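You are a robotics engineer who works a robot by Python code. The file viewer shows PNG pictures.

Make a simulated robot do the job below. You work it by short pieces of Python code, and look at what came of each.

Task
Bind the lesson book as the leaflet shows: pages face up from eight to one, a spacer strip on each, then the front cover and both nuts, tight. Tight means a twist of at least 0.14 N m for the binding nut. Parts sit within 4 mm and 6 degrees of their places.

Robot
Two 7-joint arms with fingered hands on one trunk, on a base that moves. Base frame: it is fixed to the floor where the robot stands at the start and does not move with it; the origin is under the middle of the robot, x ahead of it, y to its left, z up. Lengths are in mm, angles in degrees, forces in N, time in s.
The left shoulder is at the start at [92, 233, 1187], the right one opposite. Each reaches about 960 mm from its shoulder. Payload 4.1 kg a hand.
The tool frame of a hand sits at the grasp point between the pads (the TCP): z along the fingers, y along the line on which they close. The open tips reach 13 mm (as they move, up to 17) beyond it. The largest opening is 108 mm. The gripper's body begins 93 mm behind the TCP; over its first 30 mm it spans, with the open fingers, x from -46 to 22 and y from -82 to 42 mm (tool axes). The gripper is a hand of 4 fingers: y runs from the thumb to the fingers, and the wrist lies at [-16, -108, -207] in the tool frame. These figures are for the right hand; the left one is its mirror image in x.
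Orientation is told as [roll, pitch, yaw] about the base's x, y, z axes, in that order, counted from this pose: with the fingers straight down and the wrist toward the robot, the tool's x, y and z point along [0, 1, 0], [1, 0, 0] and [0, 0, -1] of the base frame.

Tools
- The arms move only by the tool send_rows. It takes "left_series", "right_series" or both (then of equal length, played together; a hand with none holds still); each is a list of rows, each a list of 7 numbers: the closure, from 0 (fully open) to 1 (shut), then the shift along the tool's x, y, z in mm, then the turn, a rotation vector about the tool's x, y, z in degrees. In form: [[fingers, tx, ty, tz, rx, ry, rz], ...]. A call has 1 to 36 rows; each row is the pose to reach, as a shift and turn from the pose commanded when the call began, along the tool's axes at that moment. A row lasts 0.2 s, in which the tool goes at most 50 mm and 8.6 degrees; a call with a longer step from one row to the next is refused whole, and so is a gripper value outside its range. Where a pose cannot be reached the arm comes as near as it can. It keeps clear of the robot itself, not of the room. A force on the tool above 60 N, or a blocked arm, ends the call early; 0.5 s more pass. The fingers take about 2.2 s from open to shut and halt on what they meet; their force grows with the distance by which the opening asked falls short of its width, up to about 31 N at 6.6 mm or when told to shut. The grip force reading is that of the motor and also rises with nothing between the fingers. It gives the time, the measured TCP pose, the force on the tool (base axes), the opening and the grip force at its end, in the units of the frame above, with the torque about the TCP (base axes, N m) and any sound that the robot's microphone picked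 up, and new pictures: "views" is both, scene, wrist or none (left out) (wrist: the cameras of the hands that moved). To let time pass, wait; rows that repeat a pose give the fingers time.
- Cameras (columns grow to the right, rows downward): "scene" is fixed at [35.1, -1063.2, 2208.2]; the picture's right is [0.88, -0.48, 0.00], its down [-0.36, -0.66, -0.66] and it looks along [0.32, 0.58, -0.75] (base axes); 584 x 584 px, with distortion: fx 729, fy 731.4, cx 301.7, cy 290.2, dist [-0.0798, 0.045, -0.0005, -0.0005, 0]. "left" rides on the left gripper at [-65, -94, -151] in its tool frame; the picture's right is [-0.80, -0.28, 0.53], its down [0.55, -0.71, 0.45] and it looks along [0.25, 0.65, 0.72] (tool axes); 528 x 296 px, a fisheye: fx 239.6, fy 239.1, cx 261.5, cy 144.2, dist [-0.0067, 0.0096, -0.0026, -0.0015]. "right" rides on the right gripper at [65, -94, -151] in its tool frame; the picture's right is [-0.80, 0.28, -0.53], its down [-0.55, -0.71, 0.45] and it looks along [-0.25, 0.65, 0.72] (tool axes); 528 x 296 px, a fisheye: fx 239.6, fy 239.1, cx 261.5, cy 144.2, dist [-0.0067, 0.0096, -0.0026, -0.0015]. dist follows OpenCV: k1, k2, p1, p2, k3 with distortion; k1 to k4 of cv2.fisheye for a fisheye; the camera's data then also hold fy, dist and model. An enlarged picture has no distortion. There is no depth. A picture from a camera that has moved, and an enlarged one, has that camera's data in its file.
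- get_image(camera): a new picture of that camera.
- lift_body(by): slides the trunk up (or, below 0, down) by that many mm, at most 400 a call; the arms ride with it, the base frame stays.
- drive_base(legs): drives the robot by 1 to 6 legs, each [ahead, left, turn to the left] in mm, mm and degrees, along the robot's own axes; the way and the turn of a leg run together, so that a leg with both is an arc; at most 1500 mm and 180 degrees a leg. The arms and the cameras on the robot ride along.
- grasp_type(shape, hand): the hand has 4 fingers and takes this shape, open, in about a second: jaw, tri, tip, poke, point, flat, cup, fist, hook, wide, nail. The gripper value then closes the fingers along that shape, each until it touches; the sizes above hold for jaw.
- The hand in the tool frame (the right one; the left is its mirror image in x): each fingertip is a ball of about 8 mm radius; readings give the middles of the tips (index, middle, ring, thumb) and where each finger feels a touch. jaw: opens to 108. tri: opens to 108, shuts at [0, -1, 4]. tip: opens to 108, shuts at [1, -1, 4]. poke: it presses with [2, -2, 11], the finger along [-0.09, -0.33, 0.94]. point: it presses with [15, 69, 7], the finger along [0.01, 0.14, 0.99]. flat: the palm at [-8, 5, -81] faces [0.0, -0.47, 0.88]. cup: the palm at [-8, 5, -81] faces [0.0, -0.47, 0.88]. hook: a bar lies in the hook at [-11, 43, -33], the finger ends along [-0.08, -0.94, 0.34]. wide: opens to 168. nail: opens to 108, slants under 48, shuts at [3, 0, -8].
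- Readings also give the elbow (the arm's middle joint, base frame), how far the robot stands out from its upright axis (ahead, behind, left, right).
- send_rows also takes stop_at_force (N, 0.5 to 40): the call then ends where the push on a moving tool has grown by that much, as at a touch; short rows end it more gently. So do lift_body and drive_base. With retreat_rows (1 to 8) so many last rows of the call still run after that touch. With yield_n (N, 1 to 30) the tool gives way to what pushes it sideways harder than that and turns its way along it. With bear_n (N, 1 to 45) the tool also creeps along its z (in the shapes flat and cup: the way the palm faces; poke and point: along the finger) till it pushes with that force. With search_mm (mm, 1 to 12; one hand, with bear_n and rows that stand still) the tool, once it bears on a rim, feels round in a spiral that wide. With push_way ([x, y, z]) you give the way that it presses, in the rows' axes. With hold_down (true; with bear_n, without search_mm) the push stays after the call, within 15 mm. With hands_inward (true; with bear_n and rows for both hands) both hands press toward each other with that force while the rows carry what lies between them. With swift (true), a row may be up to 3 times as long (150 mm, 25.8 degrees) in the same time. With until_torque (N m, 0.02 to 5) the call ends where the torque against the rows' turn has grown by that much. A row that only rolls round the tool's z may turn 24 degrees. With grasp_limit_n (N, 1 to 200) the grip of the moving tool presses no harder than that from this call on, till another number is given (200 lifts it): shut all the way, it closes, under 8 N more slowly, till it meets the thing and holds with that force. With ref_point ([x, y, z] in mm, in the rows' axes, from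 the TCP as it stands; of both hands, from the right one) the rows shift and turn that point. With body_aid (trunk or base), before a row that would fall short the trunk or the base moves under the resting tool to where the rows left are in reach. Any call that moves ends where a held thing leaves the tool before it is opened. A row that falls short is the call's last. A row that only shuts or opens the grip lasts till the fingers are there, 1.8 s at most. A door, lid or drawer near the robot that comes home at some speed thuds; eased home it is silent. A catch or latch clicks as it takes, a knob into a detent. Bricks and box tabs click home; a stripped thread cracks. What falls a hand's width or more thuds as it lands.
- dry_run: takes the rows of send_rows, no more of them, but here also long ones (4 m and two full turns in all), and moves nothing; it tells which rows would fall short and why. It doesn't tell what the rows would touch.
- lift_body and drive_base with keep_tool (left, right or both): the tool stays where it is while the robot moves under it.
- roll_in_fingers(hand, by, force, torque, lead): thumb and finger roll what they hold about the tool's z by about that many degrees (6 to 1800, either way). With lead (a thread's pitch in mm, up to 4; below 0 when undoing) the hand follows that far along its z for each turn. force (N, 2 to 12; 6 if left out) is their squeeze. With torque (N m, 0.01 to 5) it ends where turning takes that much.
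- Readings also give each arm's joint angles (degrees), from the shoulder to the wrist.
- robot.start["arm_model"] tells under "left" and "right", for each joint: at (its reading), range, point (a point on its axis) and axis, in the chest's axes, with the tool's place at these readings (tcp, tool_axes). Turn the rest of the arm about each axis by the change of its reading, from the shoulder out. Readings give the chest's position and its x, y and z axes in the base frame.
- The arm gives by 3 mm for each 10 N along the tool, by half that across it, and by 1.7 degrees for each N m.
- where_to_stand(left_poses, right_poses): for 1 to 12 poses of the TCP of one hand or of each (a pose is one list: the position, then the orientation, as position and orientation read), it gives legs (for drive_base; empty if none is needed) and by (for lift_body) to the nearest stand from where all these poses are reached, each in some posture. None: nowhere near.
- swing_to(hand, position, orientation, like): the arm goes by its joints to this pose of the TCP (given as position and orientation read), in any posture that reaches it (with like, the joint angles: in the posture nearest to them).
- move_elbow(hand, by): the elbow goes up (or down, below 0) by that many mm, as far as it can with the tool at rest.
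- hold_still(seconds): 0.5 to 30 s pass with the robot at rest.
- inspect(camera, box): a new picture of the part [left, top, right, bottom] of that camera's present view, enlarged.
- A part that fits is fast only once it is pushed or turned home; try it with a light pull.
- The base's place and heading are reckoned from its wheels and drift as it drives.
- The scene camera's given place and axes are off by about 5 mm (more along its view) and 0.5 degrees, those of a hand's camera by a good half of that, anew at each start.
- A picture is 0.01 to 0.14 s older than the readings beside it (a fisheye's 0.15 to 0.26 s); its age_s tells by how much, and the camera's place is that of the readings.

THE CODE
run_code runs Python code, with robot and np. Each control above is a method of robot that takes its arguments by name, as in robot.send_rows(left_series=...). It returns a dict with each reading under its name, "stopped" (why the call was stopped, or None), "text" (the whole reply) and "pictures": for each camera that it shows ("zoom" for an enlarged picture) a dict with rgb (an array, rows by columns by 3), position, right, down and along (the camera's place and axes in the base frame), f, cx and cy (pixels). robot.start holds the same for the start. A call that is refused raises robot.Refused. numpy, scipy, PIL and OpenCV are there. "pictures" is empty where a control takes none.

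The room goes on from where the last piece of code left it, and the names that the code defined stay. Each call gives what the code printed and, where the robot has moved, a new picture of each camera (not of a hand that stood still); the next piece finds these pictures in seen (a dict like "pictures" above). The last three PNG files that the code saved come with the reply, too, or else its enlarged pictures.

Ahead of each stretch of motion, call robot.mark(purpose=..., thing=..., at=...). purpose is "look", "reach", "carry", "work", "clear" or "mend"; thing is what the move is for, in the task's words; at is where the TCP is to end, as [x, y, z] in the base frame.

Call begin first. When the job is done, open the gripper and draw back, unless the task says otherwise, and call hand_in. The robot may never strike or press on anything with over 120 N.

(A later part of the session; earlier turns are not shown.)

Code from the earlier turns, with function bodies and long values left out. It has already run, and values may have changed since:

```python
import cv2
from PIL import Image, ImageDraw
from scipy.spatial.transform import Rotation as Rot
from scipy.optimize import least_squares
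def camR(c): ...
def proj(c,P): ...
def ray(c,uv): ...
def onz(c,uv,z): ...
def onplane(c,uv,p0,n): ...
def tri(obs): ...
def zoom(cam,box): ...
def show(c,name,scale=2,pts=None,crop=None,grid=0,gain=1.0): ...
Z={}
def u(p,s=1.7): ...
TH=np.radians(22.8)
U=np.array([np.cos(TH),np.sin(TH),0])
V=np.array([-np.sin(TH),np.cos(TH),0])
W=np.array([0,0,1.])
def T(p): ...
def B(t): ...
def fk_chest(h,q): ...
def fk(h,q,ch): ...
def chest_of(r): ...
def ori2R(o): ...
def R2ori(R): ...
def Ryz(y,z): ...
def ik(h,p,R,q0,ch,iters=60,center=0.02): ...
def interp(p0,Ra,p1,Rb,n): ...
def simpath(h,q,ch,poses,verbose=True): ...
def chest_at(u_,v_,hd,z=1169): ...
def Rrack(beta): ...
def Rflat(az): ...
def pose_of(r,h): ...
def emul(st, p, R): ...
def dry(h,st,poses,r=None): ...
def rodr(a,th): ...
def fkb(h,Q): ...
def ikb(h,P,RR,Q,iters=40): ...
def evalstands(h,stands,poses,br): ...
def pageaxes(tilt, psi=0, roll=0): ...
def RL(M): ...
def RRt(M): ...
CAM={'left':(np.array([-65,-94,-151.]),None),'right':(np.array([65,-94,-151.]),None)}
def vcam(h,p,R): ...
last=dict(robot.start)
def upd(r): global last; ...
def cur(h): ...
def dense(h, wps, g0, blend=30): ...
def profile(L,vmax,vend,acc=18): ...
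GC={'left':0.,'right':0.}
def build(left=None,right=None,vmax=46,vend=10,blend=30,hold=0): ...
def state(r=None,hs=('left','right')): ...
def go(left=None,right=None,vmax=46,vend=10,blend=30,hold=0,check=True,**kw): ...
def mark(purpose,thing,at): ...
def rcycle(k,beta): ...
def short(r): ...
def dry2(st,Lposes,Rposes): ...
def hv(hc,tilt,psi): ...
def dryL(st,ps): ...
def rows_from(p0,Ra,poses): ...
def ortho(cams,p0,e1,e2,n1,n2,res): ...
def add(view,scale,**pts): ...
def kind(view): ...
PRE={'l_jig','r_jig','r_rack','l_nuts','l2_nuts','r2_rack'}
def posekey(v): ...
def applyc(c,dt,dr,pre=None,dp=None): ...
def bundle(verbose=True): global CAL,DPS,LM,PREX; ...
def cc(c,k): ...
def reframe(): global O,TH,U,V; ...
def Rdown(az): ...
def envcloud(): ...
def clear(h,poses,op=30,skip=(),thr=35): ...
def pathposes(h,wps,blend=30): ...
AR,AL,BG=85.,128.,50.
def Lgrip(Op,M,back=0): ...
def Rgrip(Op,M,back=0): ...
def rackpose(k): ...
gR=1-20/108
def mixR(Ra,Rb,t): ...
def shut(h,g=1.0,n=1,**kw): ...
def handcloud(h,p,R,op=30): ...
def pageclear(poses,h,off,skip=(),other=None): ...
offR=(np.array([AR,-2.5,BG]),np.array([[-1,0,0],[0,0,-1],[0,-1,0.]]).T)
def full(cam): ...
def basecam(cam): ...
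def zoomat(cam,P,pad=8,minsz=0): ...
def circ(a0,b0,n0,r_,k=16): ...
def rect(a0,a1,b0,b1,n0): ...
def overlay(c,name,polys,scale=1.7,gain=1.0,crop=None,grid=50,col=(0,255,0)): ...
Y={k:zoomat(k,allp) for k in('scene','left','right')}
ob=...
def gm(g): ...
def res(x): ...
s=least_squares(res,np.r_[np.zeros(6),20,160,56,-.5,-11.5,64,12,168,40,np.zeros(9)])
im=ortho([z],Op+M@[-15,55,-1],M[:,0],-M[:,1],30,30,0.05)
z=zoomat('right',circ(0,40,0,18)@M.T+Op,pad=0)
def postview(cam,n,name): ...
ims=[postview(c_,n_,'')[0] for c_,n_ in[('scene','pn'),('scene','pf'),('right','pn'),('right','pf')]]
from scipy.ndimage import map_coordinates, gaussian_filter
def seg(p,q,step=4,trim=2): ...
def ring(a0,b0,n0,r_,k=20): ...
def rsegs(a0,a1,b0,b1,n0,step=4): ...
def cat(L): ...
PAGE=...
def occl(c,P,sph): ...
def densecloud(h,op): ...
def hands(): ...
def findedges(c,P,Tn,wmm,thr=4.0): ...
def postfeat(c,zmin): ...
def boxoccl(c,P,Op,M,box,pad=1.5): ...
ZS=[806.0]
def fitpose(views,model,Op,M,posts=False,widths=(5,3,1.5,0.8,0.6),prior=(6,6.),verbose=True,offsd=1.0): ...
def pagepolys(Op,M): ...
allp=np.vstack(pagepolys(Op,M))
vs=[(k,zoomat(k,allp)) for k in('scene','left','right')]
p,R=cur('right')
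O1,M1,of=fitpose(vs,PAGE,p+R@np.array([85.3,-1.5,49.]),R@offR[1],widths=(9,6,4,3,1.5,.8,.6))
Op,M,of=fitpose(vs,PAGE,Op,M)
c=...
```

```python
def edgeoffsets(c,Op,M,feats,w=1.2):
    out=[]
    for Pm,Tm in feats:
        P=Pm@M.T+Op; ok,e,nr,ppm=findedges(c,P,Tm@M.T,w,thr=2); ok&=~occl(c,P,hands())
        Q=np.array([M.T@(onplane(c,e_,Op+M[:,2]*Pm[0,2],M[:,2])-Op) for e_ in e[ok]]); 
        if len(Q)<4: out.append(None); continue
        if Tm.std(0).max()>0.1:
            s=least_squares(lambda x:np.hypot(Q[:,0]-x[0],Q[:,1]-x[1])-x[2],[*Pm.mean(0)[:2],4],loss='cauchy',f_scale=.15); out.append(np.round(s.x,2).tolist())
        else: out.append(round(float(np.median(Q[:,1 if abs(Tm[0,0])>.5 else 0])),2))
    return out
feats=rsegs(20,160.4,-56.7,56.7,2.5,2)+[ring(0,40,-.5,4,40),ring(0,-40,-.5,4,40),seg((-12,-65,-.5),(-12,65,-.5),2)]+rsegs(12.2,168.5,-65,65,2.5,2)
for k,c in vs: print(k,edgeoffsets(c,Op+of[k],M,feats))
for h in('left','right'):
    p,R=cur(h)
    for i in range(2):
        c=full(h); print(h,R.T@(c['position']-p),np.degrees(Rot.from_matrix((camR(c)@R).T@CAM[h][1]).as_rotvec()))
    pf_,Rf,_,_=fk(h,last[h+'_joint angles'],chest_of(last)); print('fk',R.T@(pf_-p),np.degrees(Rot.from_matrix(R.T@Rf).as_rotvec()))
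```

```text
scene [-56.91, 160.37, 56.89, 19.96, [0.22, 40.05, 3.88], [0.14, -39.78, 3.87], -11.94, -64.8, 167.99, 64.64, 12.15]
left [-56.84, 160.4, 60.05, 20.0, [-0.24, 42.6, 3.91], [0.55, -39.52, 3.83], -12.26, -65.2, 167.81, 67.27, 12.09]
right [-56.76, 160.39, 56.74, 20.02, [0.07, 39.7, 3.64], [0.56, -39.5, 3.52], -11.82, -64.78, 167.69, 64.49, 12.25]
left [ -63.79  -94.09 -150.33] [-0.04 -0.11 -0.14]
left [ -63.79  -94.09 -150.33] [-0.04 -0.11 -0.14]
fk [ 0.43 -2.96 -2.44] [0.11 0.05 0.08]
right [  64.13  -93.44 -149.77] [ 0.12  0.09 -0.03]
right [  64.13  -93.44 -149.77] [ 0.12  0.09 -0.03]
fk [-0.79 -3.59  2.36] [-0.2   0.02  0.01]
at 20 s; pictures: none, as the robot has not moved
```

```python
COL={'8':(1,.7,.8),'7':(.55,.38,.75),'6':(.35,.55,.9),'5':(.3,.65,.7),'4':(.45,.7,.42),'3':(1,.9,.35),'2':(1,.62,.35),'1':(.85,.3,.3)}
CUR={'col':COL['8']}
def findedges(c,P,Tn,wmm,thr=4.0,inw=None):
    if 'sm' not in c: c['sm']=gaussian_filter(np.sqrt(c['rgb'].astype(float))*16,(0.9,0.9,0))
    uv=proj(c,P); t=proj(c,P+Tn*0.3)-uv; t/=np.linalg.norm(t,axis=1)[:,None]+1e-9; nrm=np.c_[-t[:,1],t[:,0]]
    ppm=np.linalg.norm(proj(c,P+np.cross(Tn,(P-c['position'])/np.linalg.norm(P-c['position'],axis=1)[:,None])*0.3)-uv,axis=1)/0.3
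    ppm=np.maximum(ppm,np.median(ppm)*0.5); w=np.maximum(wmm*ppm,2.0); K=int(min(np.ceil(w.max()),60))+1; s_=np.arange(-K,K+1,0.5)
    prof=0
    for k in(-1,0,1):
        X=uv[:,None]+s_[None,:,None]*nrm[:,None]+k*t[:,None]
        prof=prof+np.stack([map_coordinates(c['sm'][...,j],[X[...,1],X[...,0]],order=1,mode='nearest') for j in range(3)],-1)/3
    gr=np.gradient(prof,0.5,axis=1); g=np.linalg.norm(gr,axis=2)
    pk=np.zeros_like(g,bool); pk[:,1:-1]=(g[:,1:-1]>=g[:,:-2])&(g[:,1:-1]>g[:,2:])
    if inw is not None:
        has=np.linalg.norm(inw,axis=1)>.5; sg=np.sign(((proj(c,P+inw*.3)-uv)*nrm).sum(1))
        good=gr.sum(2)*sg[:,None]>0
        if CUR['col'] is not None:
            cd=-np.log(CUR['col']); cd-=cd.mean(); good&=((gr/(prof+5))@cd)*sg[:,None]>0
        pk&=good|~has[:,None]
    sc=np.where(pk&(np.abs(s_)[None]<=w[:,None]),np.sqrt(np.minimum(g,25))*np.exp(-1.0*(s_[None]/w[:,None])**2),0); i=np.clip(sc.argmax(1),1,len(s_)-2); r_=np.arange(len(P))
    g0,g1,g2=g[r_,i-1],g[r_,i],g[r_,i+1]; off=s_[i]+0.5*np.clip(0.5*(g0-g2)/np.minimum(g0-2*g1+g2,-1e-6),-.5,.5)
    H,Wd=c['rgb'].shape[:2]; ok=(sc.max(1)>0)&(g1>thr)&(uv.min(1)>3)&(uv[:,0]<Wd-4)&(uv[:,1]<H-4)&(((P-c['position'])@c['along'])>0)
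    return ok,uv+off[:,None]*nrm,nrm,ppm
def withpol(pol,nopol=None):
    P,Tn=cat(pol); I=np.cross([0,0,1.],Tn)
    if nopol: P2,T2=cat(nopol); P,Tn,I=np.vstack([P,P2]),np.vstack([Tn,T2]),np.vstack([I,0*T2])
    return P,Tn,I
PAGE=dict(coarse=withpol(rsegs(20,160.3,-56.9,56.9,2.5)),fine=withpol(rsegs(20,160.3,-56.9,56.9,2.5,3),[ring(0,40,-.5,3.95,24),ring(0,-40,-.5,3.95,24)]),box=(-12,168,-65,65),nb=-2.5)
def fitpose(views,model,Op,M,posts=False,widths=(5,3,1.5,0.8,0.6),prior=(6,6.),verbose=True,offsd=1.2):
    cams=sorted({k for k,c in views}); x=np.zeros(6+6*len(cams)); sph=hands(); O0,M0=Op.copy(),M.copy()
    pose=lambda x:(O0+x[:3],Rot.from_rotvec(x[3:6]/100).as_matrix()@M0)
    def mv(P,x,j): return P+x[j:j+3]+np.cross(x[j+3:j+6]/100,P-O0)
    sig=np.tile([offsd]*3+[0.15*1.745]*3,len(cams))
    for w in widths:
        Op,M=pose(x); data=[]
        for k,c in views:
            j=6+6*cams.index(k)
            mod=model['coarse'] if w>2 else model['fine']; Pm,Tm,Im=mod(c,Op,M) if callable(mod) else mod
            P=mv(Pm@M.T+Op,x,j); ok,e,nr,ppm=findedges(c,P,Tm@M.T,w,inw=Im@M.T); ok&=~occl(c,P,sph)
            data.append((k,c,j,0,Pm[ok],e[ok],nr[ok],ppm[ok]))
            if posts:
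                Pw,Tw=postfeat(c,ZS[0]+2); ok,e,nr,ppm=findedges(c,mv(Pw,x,j),Tw,min(w,2.6)); ok&=~occl(c,Pw,sph)&~boxoccl(c,Pw,Op,M,model['box'])
                data.append((k,c,j,1,Pw[ok],e[ok],nr[ok],ppm[ok]))
        def res(x,parts=False):
            Op,M=pose(x); out=[(((proj(c,mv(P if wd else P@M.T+Op,x,j))-e)*nr).sum(1)/ppm) if len(P) else np.zeros(0) for k,c,j,wd,P,e,nr,ppm in data]
            if parts: return out
            sg=max(0.15,w/5); o=np.concatenate(out)/sg
            return np.r_[np.sign(o)*np.sqrt(np.log1p(o*o))*0.6,x[:3]/prior[0],x[3:6]/(prior[1]*1.745),x[6:]/sig]
        s=least_squares(res,x); x=s.x
    Op,M=pose(x); cov=np.linalg.inv(s.jac.T@s.jac); parts=res(x,True)
    FIT.update(good=sum((np.abs(o)<0.3).sum() for o in parts),n=sum(len(o) for o in parts),sd=np.sqrt(np.diag(cov))[:3])
    if verbose:
        print(' fit:',' '.join('%s%s %d/%d'%(dd[0][0],'P' if dd[3] else '',(np.abs(o)<0.3).sum(),len(o)) for dd,o in zip(data,parts)),'| move',np.round(M.T@(Op-O0),1),np.round(M.T@x[3:6]/1.745,1),'sd',np.round(FIT['sd'],2),'off',{k[0]:np.round(x[6+6*i:9+6*i],1).tolist() for i,k in enumerate(cams)})
    return Op,M,{k:x[6+6*i:9+6*i] for i,k in enumerate(cams)}
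FIT={}
Op,M,of=fitpose(vs,PAGE,Op,M)
def inhand(h,Op,M): p,R=cur(h); return R.T@(Op-p),R.T@M
def toolfor(off,Op,M): R=M@off[1].T; return Op-R@off[0],R
offR=inhand('right',Op,M); print(offR)
# pose estimate: blend the commanded target with the noisy reading
EST={}
def cur(h): return EST[h] if h in EST else pose_of(last,h)
def go(left=None,right=None,vmax=46,vend=10,blend=30,hold=0,check=True,rows=None,**kw):
    rows=rows or build(left,right,vmax,vend,blend,hold)
    if check:
        t=robot.dry_run(**rows)['text']
        if 'fall short' in t: print('DRY:',t); raise RuntimeError('dry run short')
    tg={}
    for k,v in rows.items():
        p0,Ra=cur(k[:-7]); tg[k[:-7]]=(p0+Ra@v[-1][1:4],Ra@Rot.from_rotvec(np.radians(v[-1][4:7])).as_matrix(),max(np.linalg.norm(x[1:4]) for x in v))
    r=upd(robot.send_rows(**rows,**kw))
    for k,v in rows.items():
        h=k[:-7]; GC[h]=v[-1][0]; pm,Rm=pose_of(r,h); pt,Rt,dist=tg[h]
        if r['stopped'] or 'bear_n' in kw or 'yield_n' in kw or np.linalg.norm(pm-pt)>4: EST[h]=(pm,Rm)
        else: w=0.2 if dist<40 else 0.45; EST[h]=(pt+w*(pm-pt),mixR(Rt,Rm,w))
    print('t',r['time_s'],'rows',len(list(rows.values())[0]),'stopped',r['stopped'],[ln for ln in r['text'].split('\n') if 'sound' in ln or 'short' in ln or 'touch' in ln or 'heard' in ln or 'thud' in ln])
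    state(r,[k[:-7] for k in rows])
    return r
def handover_target():
    pL,RLc=cur('left'); Mt=np.array([RLc[:,0],RLc[:,2],-RLc[:,1]]).T@Rot.from_euler('y',-4,degrees=True).as_matrix()
    return pL-AL*Mt[:,0]+51*Mt[:,1]+1.0*Mt[:,2],Mt
Ot,Mt=handover_target(); p,R=toolfor(offR,Ot,Mt); print(T(p),T(cur('right')[0]),np.degrees(Rot.from_matrix(R@cur('right')[1].T).as_rotvec()))
mark('carry','page 8',p)
r=go(right=[(1,p+35*Mt[:,1],R),(1,p,R)],vmax=22,vend=8,blend=10)
print(last['left_contact_force'])
r=shut('left',views='both'); state()
```

```text
fit: s 200/203 l 165/186 r 145/160 | move [ 0.1 -0.1  0.2] [0.2 0.1 0.2] sd [0.69 0.7  0.71] off {'l': [1.2, 0.6, -0.6], 'r': [-0.3, 0.6, -0.7], 's': [-0.9, -1.2, 1.3]}
(array([81.91,  4.33, 53.52]), array([[-0.99,  0.04,  0.1 ],
       [-0.1 ,  0.03, -0.99],
       [-0.04, -1.  , -0.02]]))
[  14.32 -218.42 1077.27] [  52.25 -238.34 1111.  ] [ 2.53 -1.94 -0.63]
t 21.5 rows 4 stopped None ['right_touch: [[9.1, 1.8, 4.1], [-10.0, 0.0, 3.1], [-27.2, -1.9, -0.1], [-0.1, -3.8, 3.4]]']
right T [  12.7 -219.4 1077.7] ori [4.7, 53.1, 1.5] F [0.6, 0.3, -1.1] tq [0.0, -0.02, 0.01] open 0.2 grip 30.9 q [  70   48  -60   85  -82   95 -102]
[0.1, -0.6, -0.1]
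t 23.6 None ['left_touch: [[-8.5, 0.6, 3.8], [10.4, -0.4, 2.8], [27.2, -0.6, 0.6], [-0.3, -4.3, 2.9]]', 'right_touch: [[8.8, 0.6, 3.7], [-8.8, -1.5, 3.6], [-27.1, -2.4, 0.7], [0.6, -5.1, 2.9]]']
left T [ -81.4 -221.9 1022.6] ori [179.9, 55.0, -1.5] F [0.9, 0.1, -0.8] tq [0.01, 0.05, 0.13] open 0.2 grip 31.2 q [  64   14 -123  114  -41 -104  -61]
[[-7.9, 6.3, 4.2], [10.1, 5.5, 1.9], [27.1, 4.3, 0.8], [-1.3, -9.8, 3.5]]
left T [ -81.4 -221.9 1022.6] ori [179.9, 55.0, -1.5] F [0.9, 0.1, -0.8] tq [0.01, 0.05, 0.13] open 0.2 grip 31.2 q [  64   14 -123  114  -41 -104  -61]
right T [  12.7 -219.6 1077.9] ori [4.7, 53.1, 1.3] F [-0.3, -0.9, 0.2] tq [-0.04, -0.06, -0.06] open 0.2 grip 31.1 q [  70   48  -60   85  -82   95 -102]
at 24 s; pictures: scene, right, left
```

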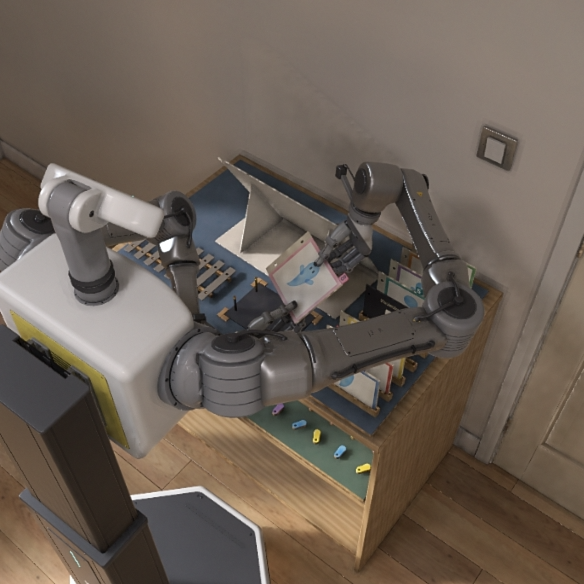

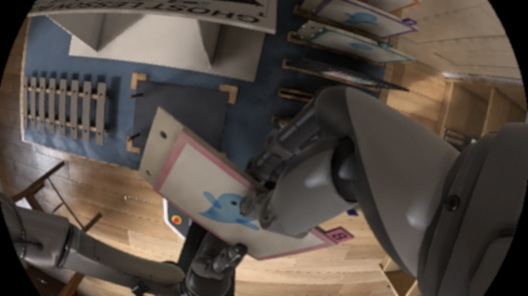

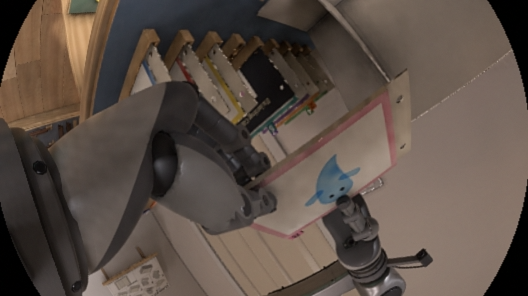

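```python
def release_back(h,g,wps,**kw):
    GC[h]=g; rows=build(**{h:wps},vmax=kw.pop('vmax',30),blend=kw.pop('blend',15)); k=h+'_series'; rows[k]=[[g,0,0,0,0,0,0]]+rows[k]
    return go(rows=rows,**kw)
Op,M=cur('right')[0]+cur('right')[1]@offR[0],cur('right')[1]@offR[1]
p,R=cur('right'); mark('clear','page 8',p+45*M[:,1])
r=release_back('right',gR,[(gR,p+45*M[:,1],R)])
def measure(model,Op,M,cams=('scene','left','right'),**kw):
    b=model['box']; allp=rect(b[0],b[1],b[2],b[3],0)@M.T+Op
    vs=[(k,zoomat(k,allp)) for k in cams]; return fitpose(vs,model,Op,M,**kw)+(vs,)
Op,M,of,vs=measure(PAGE,Op,M,widths=(9,6,4,3,1.5,.8,.6))
offL=inhand('left',Op,M); print(offL,np.degrees(Rot.from_matrix(np.array([[1,0,0],[0,0,1],[0,-1,0.]])@offL[1]).as_rotvec())); state()
overlay(vs[1][1],'a.png',pagepolys(Op+of['left'],M),gain=1.2,scale=1.3)
```

```text
t 25.9 rows 4 stopped None ['left_touch: [[-9.3, 1.2, 4.9], [7.8, 0.2, 3.6], [27.2, -2.9, 0.2], [0.0, -4.9, 3.0]]']
right T [  46.3 -233.7 1103.2] ori [4.8, 53.2, 1.5] F [-0.6, -0.6, 0.6] tq [-0.01, 0.0, -0.03] open 18.3 grip 0.0 q [  72   48  -60   78  -81   98 -108]
 fit: s 192/204 l 164/184 r 147/173 | move [-0.   5.  -6.3] [ 1.3 -3.8 -3.1] sd [0.69 0.7  0.71] off {'l': [0.6, 0.4, -0.6], 'r': [0.6, 0.6, -0.4], 's': [-0.9, -1.0, 1.0]}
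(array([-126.12,   13.09,   56.32]), array([[ 0.99,  0.05, -0.13],
       [-0.13, -0.03, -0.99],
       [-0.06,  1.  , -0.02]])) [ 1.61 -7.52 -3.13]
left T [ -81.8 -221.9 1022.5] ori [179.7, 55.0, -1.8] F [0.2, 0.1, 0.4] tq [-0.04, -0.01, 0.01] open 0.2 grip 30.8 q [  63   14 -123  114  -41 -104  -61]
right T [  46.3 -233.7 1103.2] ori [4.8, 53.2, 1.5] F [-0.6, -0.6, 0.6] tq [-0.01, 0.0, -0.03] open 18.3 grip 0.0 q [  72   48  -60   78  -81   98 -108]
at 26 s; pictures: scene, right, a.png
```

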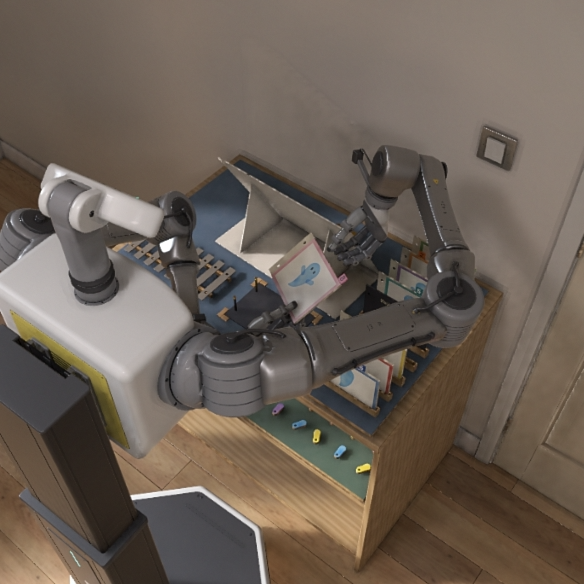

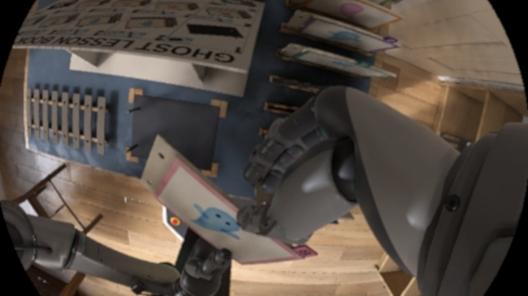

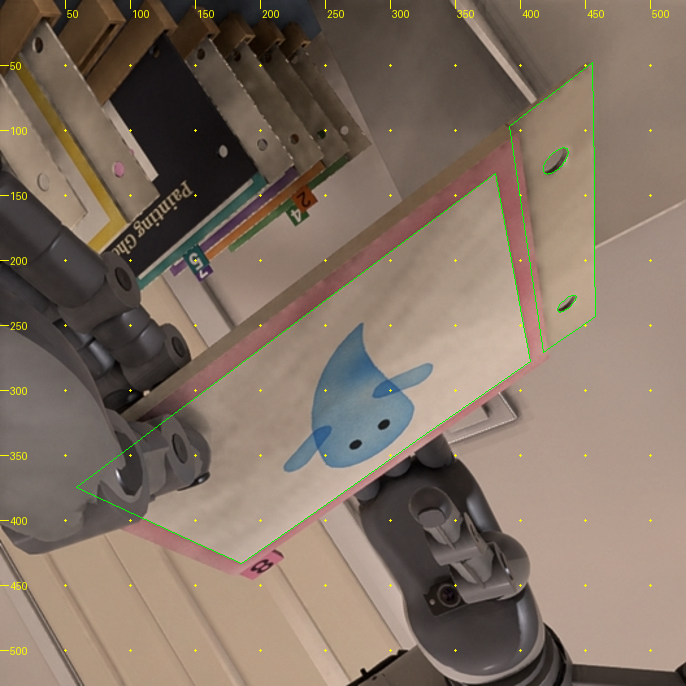

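```python
def blockfeat(c):
    L=[]
    for k in('NL','NR','FL','FR'):
        o,l_,s_=LM[k+'o'],LM[k+'l'],LM[k+'s']; el=(l_-o)/np.linalg.norm(l_-o); es=(s_-o)/np.linalg.norm(s_-o)
        for p,q,nout in[(o,l_,-es),(o,s_,-el),(l_,l_+11.5*es,el),(s_,s_+11.5*el,es)]:
            if (c['position']-p)@nout<0: L.append(seg(p,q,2.0,1.5))
    return cat(L)
_postfeat=postfeat
def stackoccl(c,P):
    out=np.zeros(len(P),bool); o=T(c['position']); q=np.array([T(x) for x in P])
    for z in np.linspace(806.5,max(ZS[0],806.6),6):
        t=(z-o[2])/(q[:,2]-o[2]); x=o+t[:,None]*(q-o); out|=(t>0)&(t<.999)&(np.abs(x[:,0])<68)&(x[:,1]<15)&(x[:,1]>-171)
    return out
def postfeat(c,zmin):
    P,Tn=cat([_postfeat(c,zmin),blockfeat(c)]); k=~stackoccl(c,P); return P[k],Tn[k]
def worldoff(c,verbose=True,only=None):
    off=np.zeros(3); Pw,Tw=(only or postfeat)(c,ZS[0]+2); vis=~occl(c,Pw,hands())
    for w in(3,1.5,.8):
        ok,e,nr,ppm=findedges(c,Pw+off,Tw,w); ok&=vis
        f=lambda x:((proj(c,Pw[ok]+x)-e[ok])*nr[ok]).sum(1)/ppm[ok]
        off=least_squares(lambda x:np.r_[f(x),x*0.15],off,loss='cauchy',f_scale=w/5).x
    if verbose: print(' worldoff',np.round(off,2),(np.abs(f(off))<.3).sum(),ok.sum())
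    return off
jigpts=lambda:[LM[n] for n in('NLo','NLs','FLo','FLs','pn','pf')]
for k in('scene','right'):
    c=zoomat(k,jigpts()); print(k); worldoff(c); worldoff(c,only=_postfeat); worldoff(c,only=lambda c,z:blockfeat(c))
c=cc(Z['s_jig'],'scene'); print('s_jig');worldoff(c); worldoff(c,only=_postfeat); worldoff(c,only=lambda c,z:blockfeat(c))
PM=(LM['pn']+LM['pf'])/2; print(T(PM))
def pageat(zh,roll): return np.array([PM[0],PM[1],zh]),pageaxes(0,0,roll)
Ot,Mt=pageat(PM[2]+14,9); p,R=toolfor(offL,Ot,Mt); print(T(p),R2ori(R))
wl=[(1,p+[0,0,45]-10*V,mixR(cur('left')[1],R,.85)),(1,p,R)]
pp=pathposes('left',wl); print(pageclear(pp,'left',offL,skip=('p8',),other=handcloud('right',*cur('right'),20)),clear('left',pp,op=5))
```

```text
scene
 worldoff [-0.34 -0.75  1.68] 127 158
 worldoff [-0.29 -0.6   0.22] 95 117
 worldoff [-0.17 -0.56  1.45] 44 49
right
 worldoff [ 0.97  0.19 -1.31] 91 165
 worldoff [ 0.95  0.18 -1.4 ] 61 118
 worldoff [ 0.88  0.67 -1.15] 36 47
s_jig
 worldoff [-0.31 -0.41  1.42] 105 168
 worldoff [-0.29 -0.38  0.11] 76 118
 worldoff [-0.25 -0.29  1.32] 46 56
[  0.     0.   860.55]
[ -49.17 -128.47  892.62] [  37.19   87.64 -116.27]
{'posts': 17, 'hand': 22} {'p6': 35}
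at 26 s; pictures: 172_zoom.png, 173_zoom.png
```

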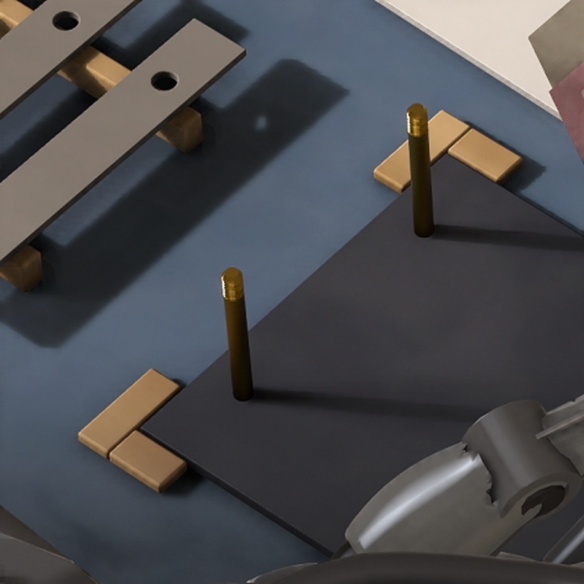

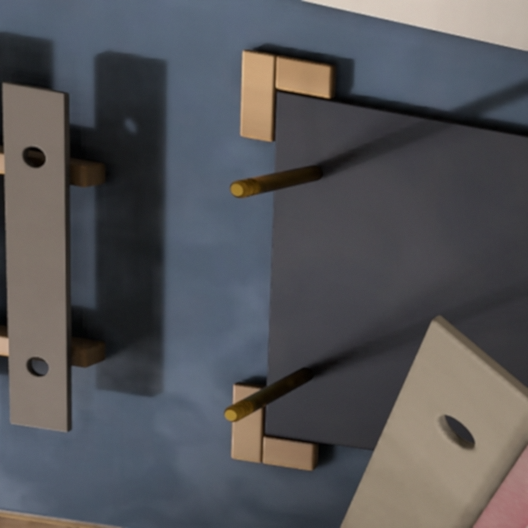

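```python
JV=[]
for v in['s_jig','l_jig','l3_jig','r3_jig','r5_jig','r_jig']:
    k=kind(v); dp=None if k=='scene' else DPS[posekey(v)]
    JV.append(applyc(Z[v],CAL[k][:3],CAL[k][3:],PREX if v in PRE else None,dp))
JV+=[zoomat('scene',jigpts()),zoomat('right',jigpts()),zoomat('right',[LM['FRo'],LM['FRs'],LM['FRl'],LM['pf'],LM['FLo']])]
LM0=dict(LM); names=['NL','NR','FL','FR']
def setjig(g):
    un,uf,vl,vr,zb,ln,pnu,pnv,pfu,pfv,zp,yaw=g
    Q=Rot.from_euler('z',yaw,degrees=True).as_matrix()
    for k in names:
        uu,su=(un,1) if k[0]=='N' else (uf,-1); vv,sv=(vl,-1) if k[1]=='L' else (vr,1)
        LM[k+'o']=B(Q@[uu,vv,zb]); LM[k+'l']=B(Q@[uu+su*ln,vv,zb]); LM[k+'s']=B(Q@[uu,vv+sv*ln,zb])
    LM['pn']=B([pnu,pnv,zp]); LM['pf']=B([pfu,pfv,zp])
def blockfeat(c):
    L=[]
    for k in names:
        o,l_,s_=LM[k+'o'],LM[k+'l'],LM[k+'s']; el=(l_-o)/np.linalg.norm(l_-o); es=(s_-o)/np.linalg.norm(s_-o)
        for p,q,nout,n_ in[(o,l_,-es,14),(o,s_,-el,14),(l_,l_+11.5*es,el,5),(s_,s_+11.5*el,es,5)]:
            if (c['position']-LM0[k+'o'])@nout<-30: t=(q-p)/np.linalg.norm(q-p); L.append((np.linspace(p+1.5*t,q-1.5*t,n_),np.tile(t,(n_,1))))
    return cat(L)
def _postfeat(c,zmin):
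    L=[]
    for n in('pn','pf'):
        P=LM[n]; v=P-c['position']; el=np.arctan2(-v[2],np.hypot(v[0],v[1])); v[2]=0; v/=np.linalg.norm(v); e=np.cross(v,W); k=max(3,int((859-zmin)/2))
        for sg in(-1,1): L.append((np.linspace(P+sg*2.92*e-[0,0,2],(P+sg*2.92*e)*[1,1,0]+[0,0,zmin],k),np.tile(W,(k,1))))
        r_,dz=(2.15,0) if el<0.9 else (2.92,-1.0)
        t=np.radians(np.linspace(-45,45,7)); L.append((P+[0,0,dz]+r_*(np.cos(t)[:,None]*v+np.sin(t)[:,None]*e),-np.sin(t)[:,None]*v+np.cos(t)[:,None]*e))
    return cat(L)
g0=np.array([T(LM['NLo'])[0],T(LM['FLo'])[0],T(LM['NLo'])[1],T(LM['NRo'])[1],806.3,31.2,-39.9,0,39.9,0,860.55,0]); x=np.r_[g0,np.zeros(3*len(JV))]
for w in(2,1.2,.8):
    setjig(x[:12]); data=[]
    for i,c in enumerate(JV):
        Pw,Tw=cat([_postfeat(c,809),blockfeat(c)]); ok,e,nr,ppm=findedges(c,Pw+x[12+3*i:15+3*i],Tw,w); data.append((ok,e,nr,ppm))
    def res(x,parts=False):
        setjig(x[:12]); out=[]
        for i,c in enumerate(JV):
            ok,e,nr,ppm=data[i]; Pw,_=cat([_postfeat(c,809),blockfeat(c)]); out.append((((proj(c,Pw+x[12+3*i:15+3*i])-e)*nr).sum(1)/ppm)[ok])
        if parts: return out
        o=np.concatenate(out)/(w/5); return np.r_[np.sign(o)*np.sqrt(np.log1p(o*o))*.6,x[12:]/0.8]
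    x=least_squares(res,x,x_scale=1.0).x
print(g0,'\n',x[:12]); print(x[12:].reshape(-1,3)); print([(int((np.abs(o)<.3).sum()),len(o)) for o in res(x,True)]); setjig(x[:12]); JG=x[:12].copy()
c=JV[6]; Pw,_=cat([_postfeat(c,809),blockfeat(c)]); uv=proj(c,Pw+x[30:33]); im=Image.fromarray(c['rgb']).resize((1168,1168),Image.BICUBIC); dr=ImageDraw.Draw(im)
for a,b in (uv+.5)*2-.5: dr.point([a,b],fill=(255,0,0)); dr.point([a+1,b],fill=(255,0,0))
im.save('a.png')
```

```text
[ -80.37   79.65   27.07 -183.03  806.3    31.2   -39.9     0.     39.9     0.    860.55    0.  ] 
 [ -80.42   80.6    28.14 -183.01  805.73   31.77  -39.81    0.47   40.33    0.59  858.98    0.05]
[[ 0.25  0.35 -0.03]
 [-0.36 -0.13  0.8 ]
 [-0.1  -0.77  1.15]
 [-0.58  0.47 -0.21]
 [-0.38 -0.38  0.75]
 [-0.4   0.23 -0.07]
 [ 0.28  0.21  0.03]
 [ 0.67 -0.13 -1.08]
 [ 0.62  0.15 -1.34]]
[(131, 170), (160, 226), (144, 187), (83, 108), (71, 164), (29, 29), (145, 159), (105, 158), (109, 169)]
at 26 s; pictures: a.png
```

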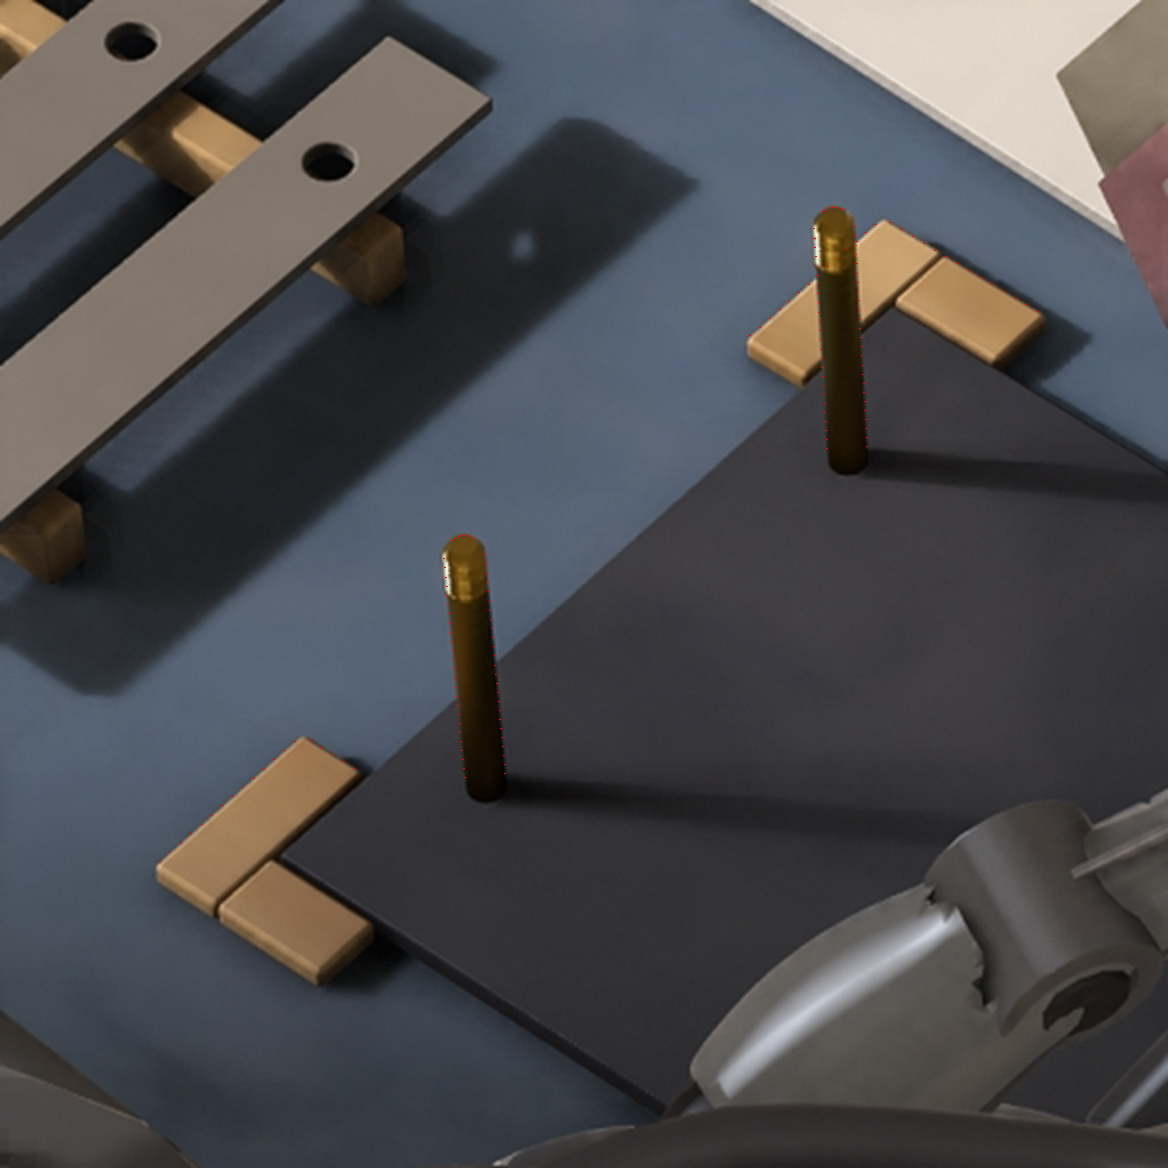

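```python
SOFF=np.array([0.28,0.25,0.0])
def cc(c,k):
    c=applyc(c,CAL[k][:3],CAL[k][3:])
    if k=='scene': c['position']=c['position']+SOFF*-1
    return c
import inspect as _i
def fitpose(views,model,Op,M,posts=False,widths=(5,3,1.5,0.8,0.6),prior=(6,6.),verbose=True,offsd=1.2):
    cams=sorted({k for k,c in views}); x=np.zeros(6+6*len(cams)); sph=hands(); O0,M0=Op.copy(),M.copy()
    pose=lambda x:(O0+x[:3],Rot.from_rotvec(x[3:6]/100).as_matrix()@M0)
    def mv(P,x,j): return P+x[j:j+3]+np.cross(x[j+3:j+6]/100,P-O0)
    sig=np.concatenate([[0.15 if (k=='scene' and posts) else offsd]*3+[(0.06 if k=='scene' else 0.15)*1.745]*3 for k in cams])
    for w in widths:
        Op,M=pose(x); data=[]
        for k,c in views:
            j=6+6*cams.index(k)
            mod=model['coarse'] if w>2 else model['fine']; Pm,Tm,Im=mod(c,Op,M) if callable(mod) else mod
            P=mv(Pm@M.T+Op,x,j); ok,e,nr,ppm=findedges(c,P,Tm@M.T,w,inw=Im@M.T); ok&=~occl(c,P,sph)
            data.append((k,c,j,0,Pm[ok],e[ok],nr[ok],ppm[ok]))
            if posts:
                Pw,Tw=postfeat(c,ZS[0]+2); ok,e,nr,ppm=findedges(c,mv(Pw,x,j),Tw,min(w,2.6)); ok&=~occl(c,Pw,sph)&~boxoccl(c,Pw,Op,M,model['box'])
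                data.append((k,c,j,1,Pw[ok],e[ok],nr[ok],ppm[ok]))
        def res(x,parts=False):
            Op,M=pose(x); out=[(((proj(c,mv(P if wd else P@M.T+Op,x,j))-e)*nr).sum(1)/ppm) if len(P) else np.zeros(0) for k,c,j,wd,P,e,nr,ppm in data]
            if parts: return out
            sg=max(0.15,w/5); o=np.concatenate(out)/sg
            return np.r_[np.sign(o)*np.sqrt(np.log1p(o*o))*0.6,x[:3]/prior[0],x[3:6]/(prior[1]*1.745),x[6:]/sig]
        s=least_squares(res,x); x=s.x
    Op,M=pose(x); cov=np.linalg.inv(s.jac.T@s.jac); parts=res(x,True)
    FIT.update(good=sum((np.abs(o)<0.3).sum() for o in parts),n=sum(len(o) for o in parts),sd=np.sqrt(np.diag(cov))[:3])
    if verbose:
        print(' fit:',' '.join('%s%s %d/%d'%(dd[0][0],'P' if dd[3] else '',(np.abs(o)<0.3).sum(),len(o)) for dd,o in zip(data,parts)),'| move',np.round(M.T@(Op-O0),1),np.round(M.T@x[3:6]/1.745,1),'sd',np.round(FIT['sd'],2),'off',{k[0]:np.round(x[6+6*i:9+6*i],1).tolist() for i,k in enumerate(cams)})
    return Op,M,{k:x[6+6*i:9+6*i] for i,k in enumerate(cams)}
PM=(LM['pn']+LM['pf'])/2; ZS[0]=806.8
Ot,Mt=pageat(PM[2]+13,9); p,R=toolfor(offL,Ot,Mt)
wl=[(1,p+[0,0,45]-10*V,mixR(cur('left')[1],R,.85)),(1,p,R)]
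mark('carry','page 8',p)
r=go(left=wl,vmax=36,vend=6,views='both')
def held(h,off): p,R=cur(h); return p+R@off[0],R@off[1]
def alignviews(model,Op,M,cams):
    b=model['box']; spine=rect(b[0],min(b[1],40),b[2],b[3],0)@M.T+Op; vs=[]
    for k in cams:
        vs.append((k,zoomat(k,np.vstack([spine,[LM[n] for n in('NLo','NLs','FLo','FLs')]]),pad=4)))
        if b[1]>60: vs.append((k,zoomat(k,rect(b[0],b[1],b[2],b[3],0)@M.T+Op,pad=4)))
    return vs
def holeerr(Op,M,nb):
    return [np.round((T(Op+M@[0,sg*40,nb])-T(LM[n])),2) for sg,n in((-1,'pn'),(1,'pf'))]
Op,M=held('left',offL); vs=alignviews(PAGE,Op,M,('scene','left','right'))
Op,M,of=fitpose(vs,PAGE,Op,M,posts=True); print(holeerr(Op,M,-2.5),inhand('left',Op,M))
def postpolys(off): return [np.array([LM[n]+off,LM[n]*[1,1,0]+[0,0,807]+off]) for n in('pn','pf')]+[np.array([LM[k+'l'],LM[k+'o'],LM[k+'s']])+off for k in names]
for (k,c),n in zip(vs[::2],'abc'): overlay(c,n+'.png',pagepolys(Op+of[k],M)+postpolys(of[k]),gain=1.2,scale=1.4)
```

```text
t 28.4 rows 10 stopped None ['left_touch: [[-8.4, 1.7, 5.0], [8.9, -0.3, 2.9], [27.0, -2.9, -1.3], [-0.4, -4.3, 3.6]]']
left T [ -49.2 -130.7  889.8] ori [33.4, 87.7, -120.2] F [-0.7, -0.1, 0.2] tq [-0.03, 0.03, 0.04] open 0.2 grip 31.2 q [  44   20 -101  116  -11 -103  -68]
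 fit: s 108/127 sP 35/39 s 181/201 sP 38/45 l 107/124 lP 41/57 l 171/190 lP 30/38 r 131/139 rP 11/11 r 200/206 rP 23/23 | move [-0.6  0.  -1.2] [ 0.1 -0.6 -0.7] sd [0.08 0.1  0.11] off {'l': [0.4, 0.2, 0.6], 'r': [1.6, -0.2, -0.3], 's': [-0.0, -0.1, -0.0]}
[array([ 0.08, -0.78,  9.2 ]), array([-0.06, -1.88,  9.43])] (array([-126.52,   14.33,   56.39]), array([[ 0.99,  0.06, -0.14],
       [-0.14, -0.03, -0.99],
       [-0.07,  1.  , -0.03]]))
at 28 s; pictures: scene, left, a.png, b.png, c.png
```

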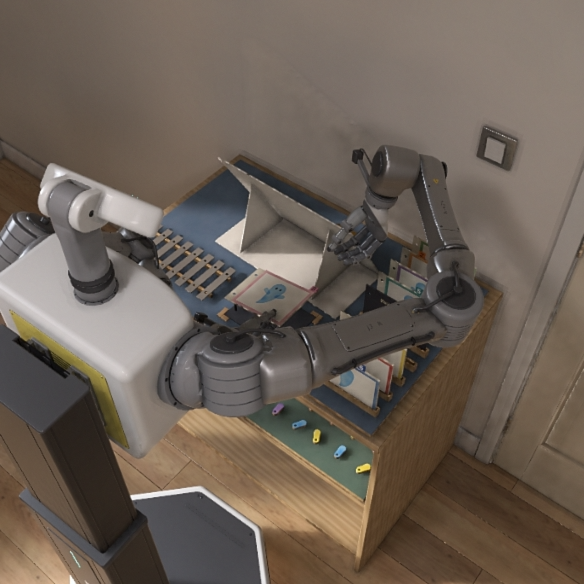

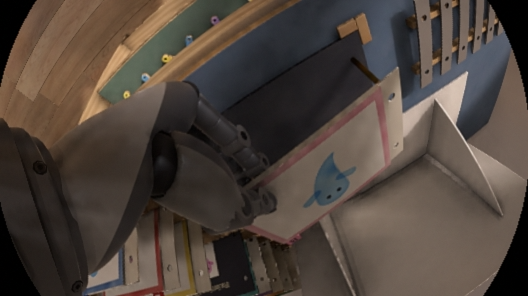

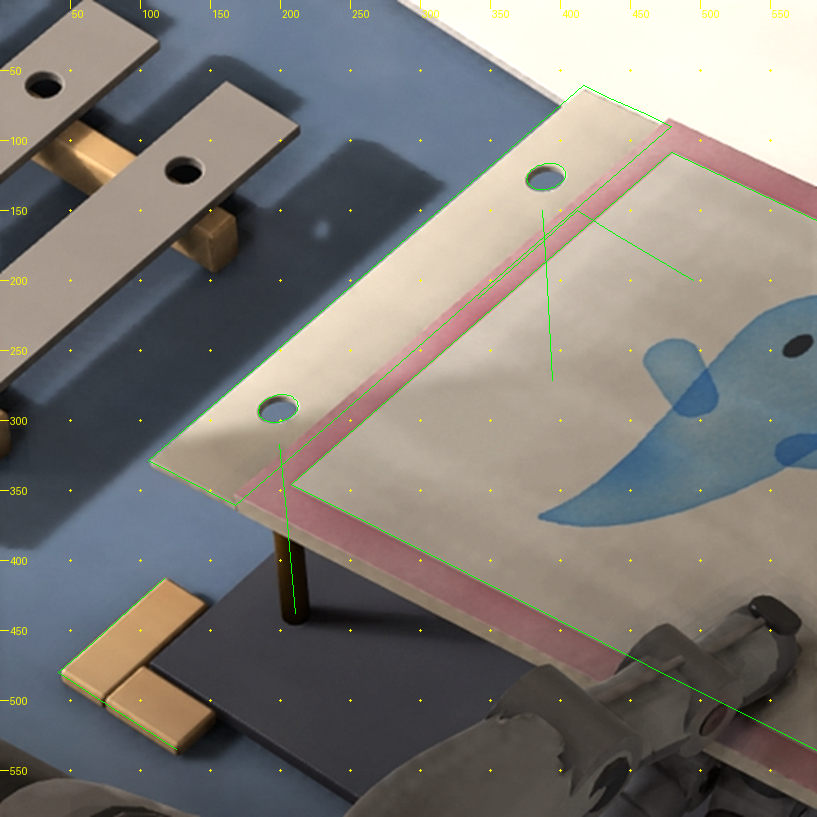

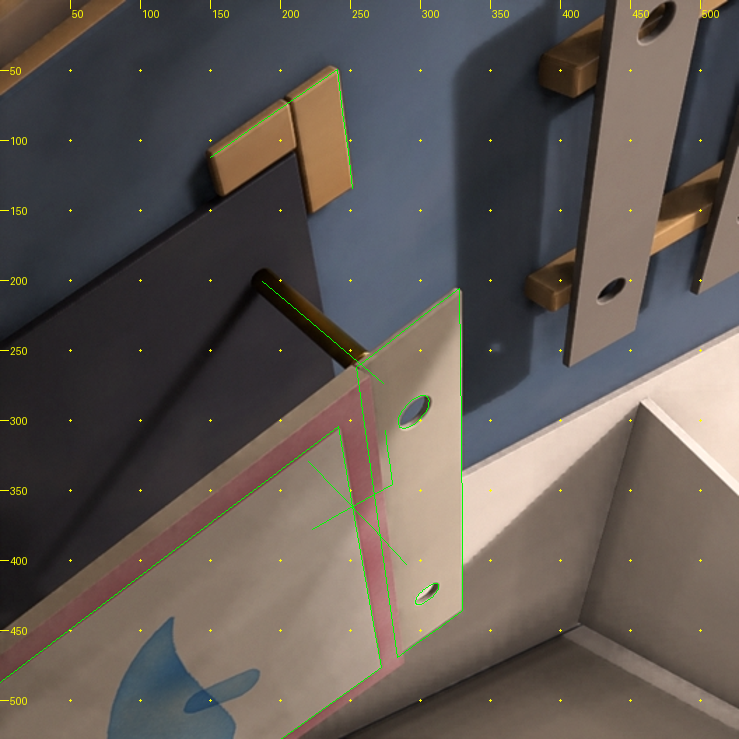

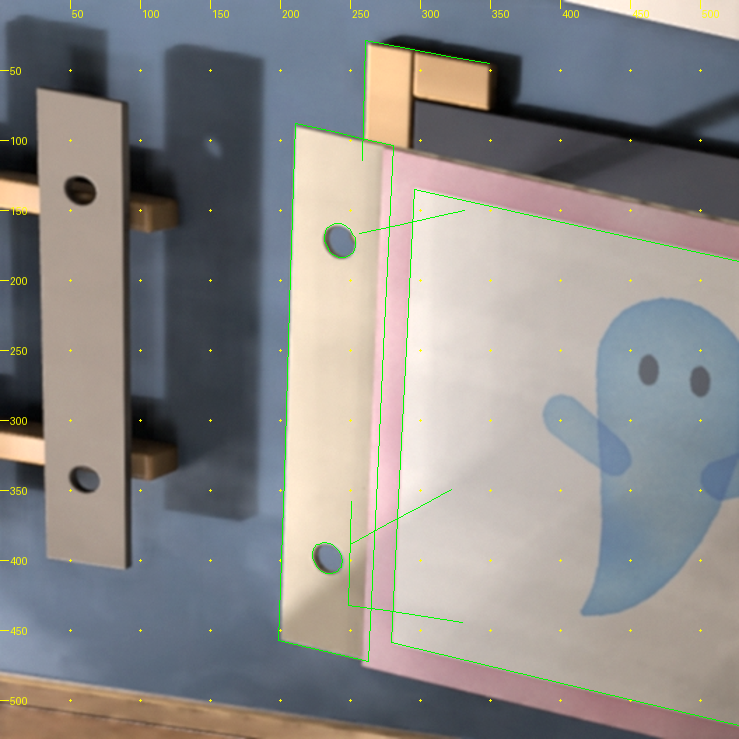

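```python
def rollof(M): return np.degrees(np.arcsin(M[2,0]))
def onposts(off,zh,roll,nm=-1.5):
    Mt=pageaxes(0,0,roll); Mt=Rot.from_euler('z',np.arctan2(*(LM['pf']-LM['pn'])[[1,0]])-TH).as_matrix()@Mt
    return toolfor(off,np.array([PM[0],PM[1],zh])-nm*Mt[:,2],Mt)
def rowsto(h,poses): p0,Ra=cur(h); return {h+'_series':rows_from(p0,Ra,poses)}
offL=inhand('left',Op,M); ro=rollof(M); print(ro)
ps=[(1,)+onposts(offL,PM[2]+dz,ro) for dz in(7,4,1.5,-1,-4,-7.5,-10,-11)]
mark('carry','page 8',ps[-1][1])
r=go(rows=rowsto('left',ps),stop_at_force=4,views='both')
Op,M=held('left',offL); vs=alignviews(PAGE,Op,M,('scene','left','right'))
Op,M,of=fitpose(vs,PAGE,Op,M,posts=True); print(holeerr(Op,M,-1.5),rollof(M))
show(np.hstack([cv2.resize(c['rgb'],(528,528)) for k,c in vs[::2]]),'a.png',1)
```

```text
9.525969596219495
t 30.5 rows 8 stopped None ['left_touch: [[-9.4, 1.1, 5.0], [8.0, -1.0, 3.5], [27.6, -3.2, -1.3], [0.3, -4.3, 3.1]]']
left T [ -48.4 -127.3  869.7] ori [30.3, 87.6, -122.4] F [0.2, -0.4, -0.4] tq [-0.02, 0.04, -0.04] open 0.2 grip 31.1 q [  43   20 -102  112  -12 -101  -66]
 fit: s 115/127 sP 29/44 s 191/200 sP 28/49 l 112/118 lP 37/59 l 178/183 lP 20/44 r 123/139 rP 17/30 r 182/202 rP 22/37 | move [-0.5  0.3  1.1] [-0.3  0.4 -0.2] sd [0.05 0.07 0.08] off {'l': [0.0, 0.8, 0.1], 'r': [1.5, -0.3, -0.5], 's': [-0.2, 0.1, 0.2]}
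[array([ 0.1 ,  1.21, -9.56]), array([-0.04,  0.83, -9.95])] 9.11406010592676
at 31 s; pictures: scene, left, a.png
```

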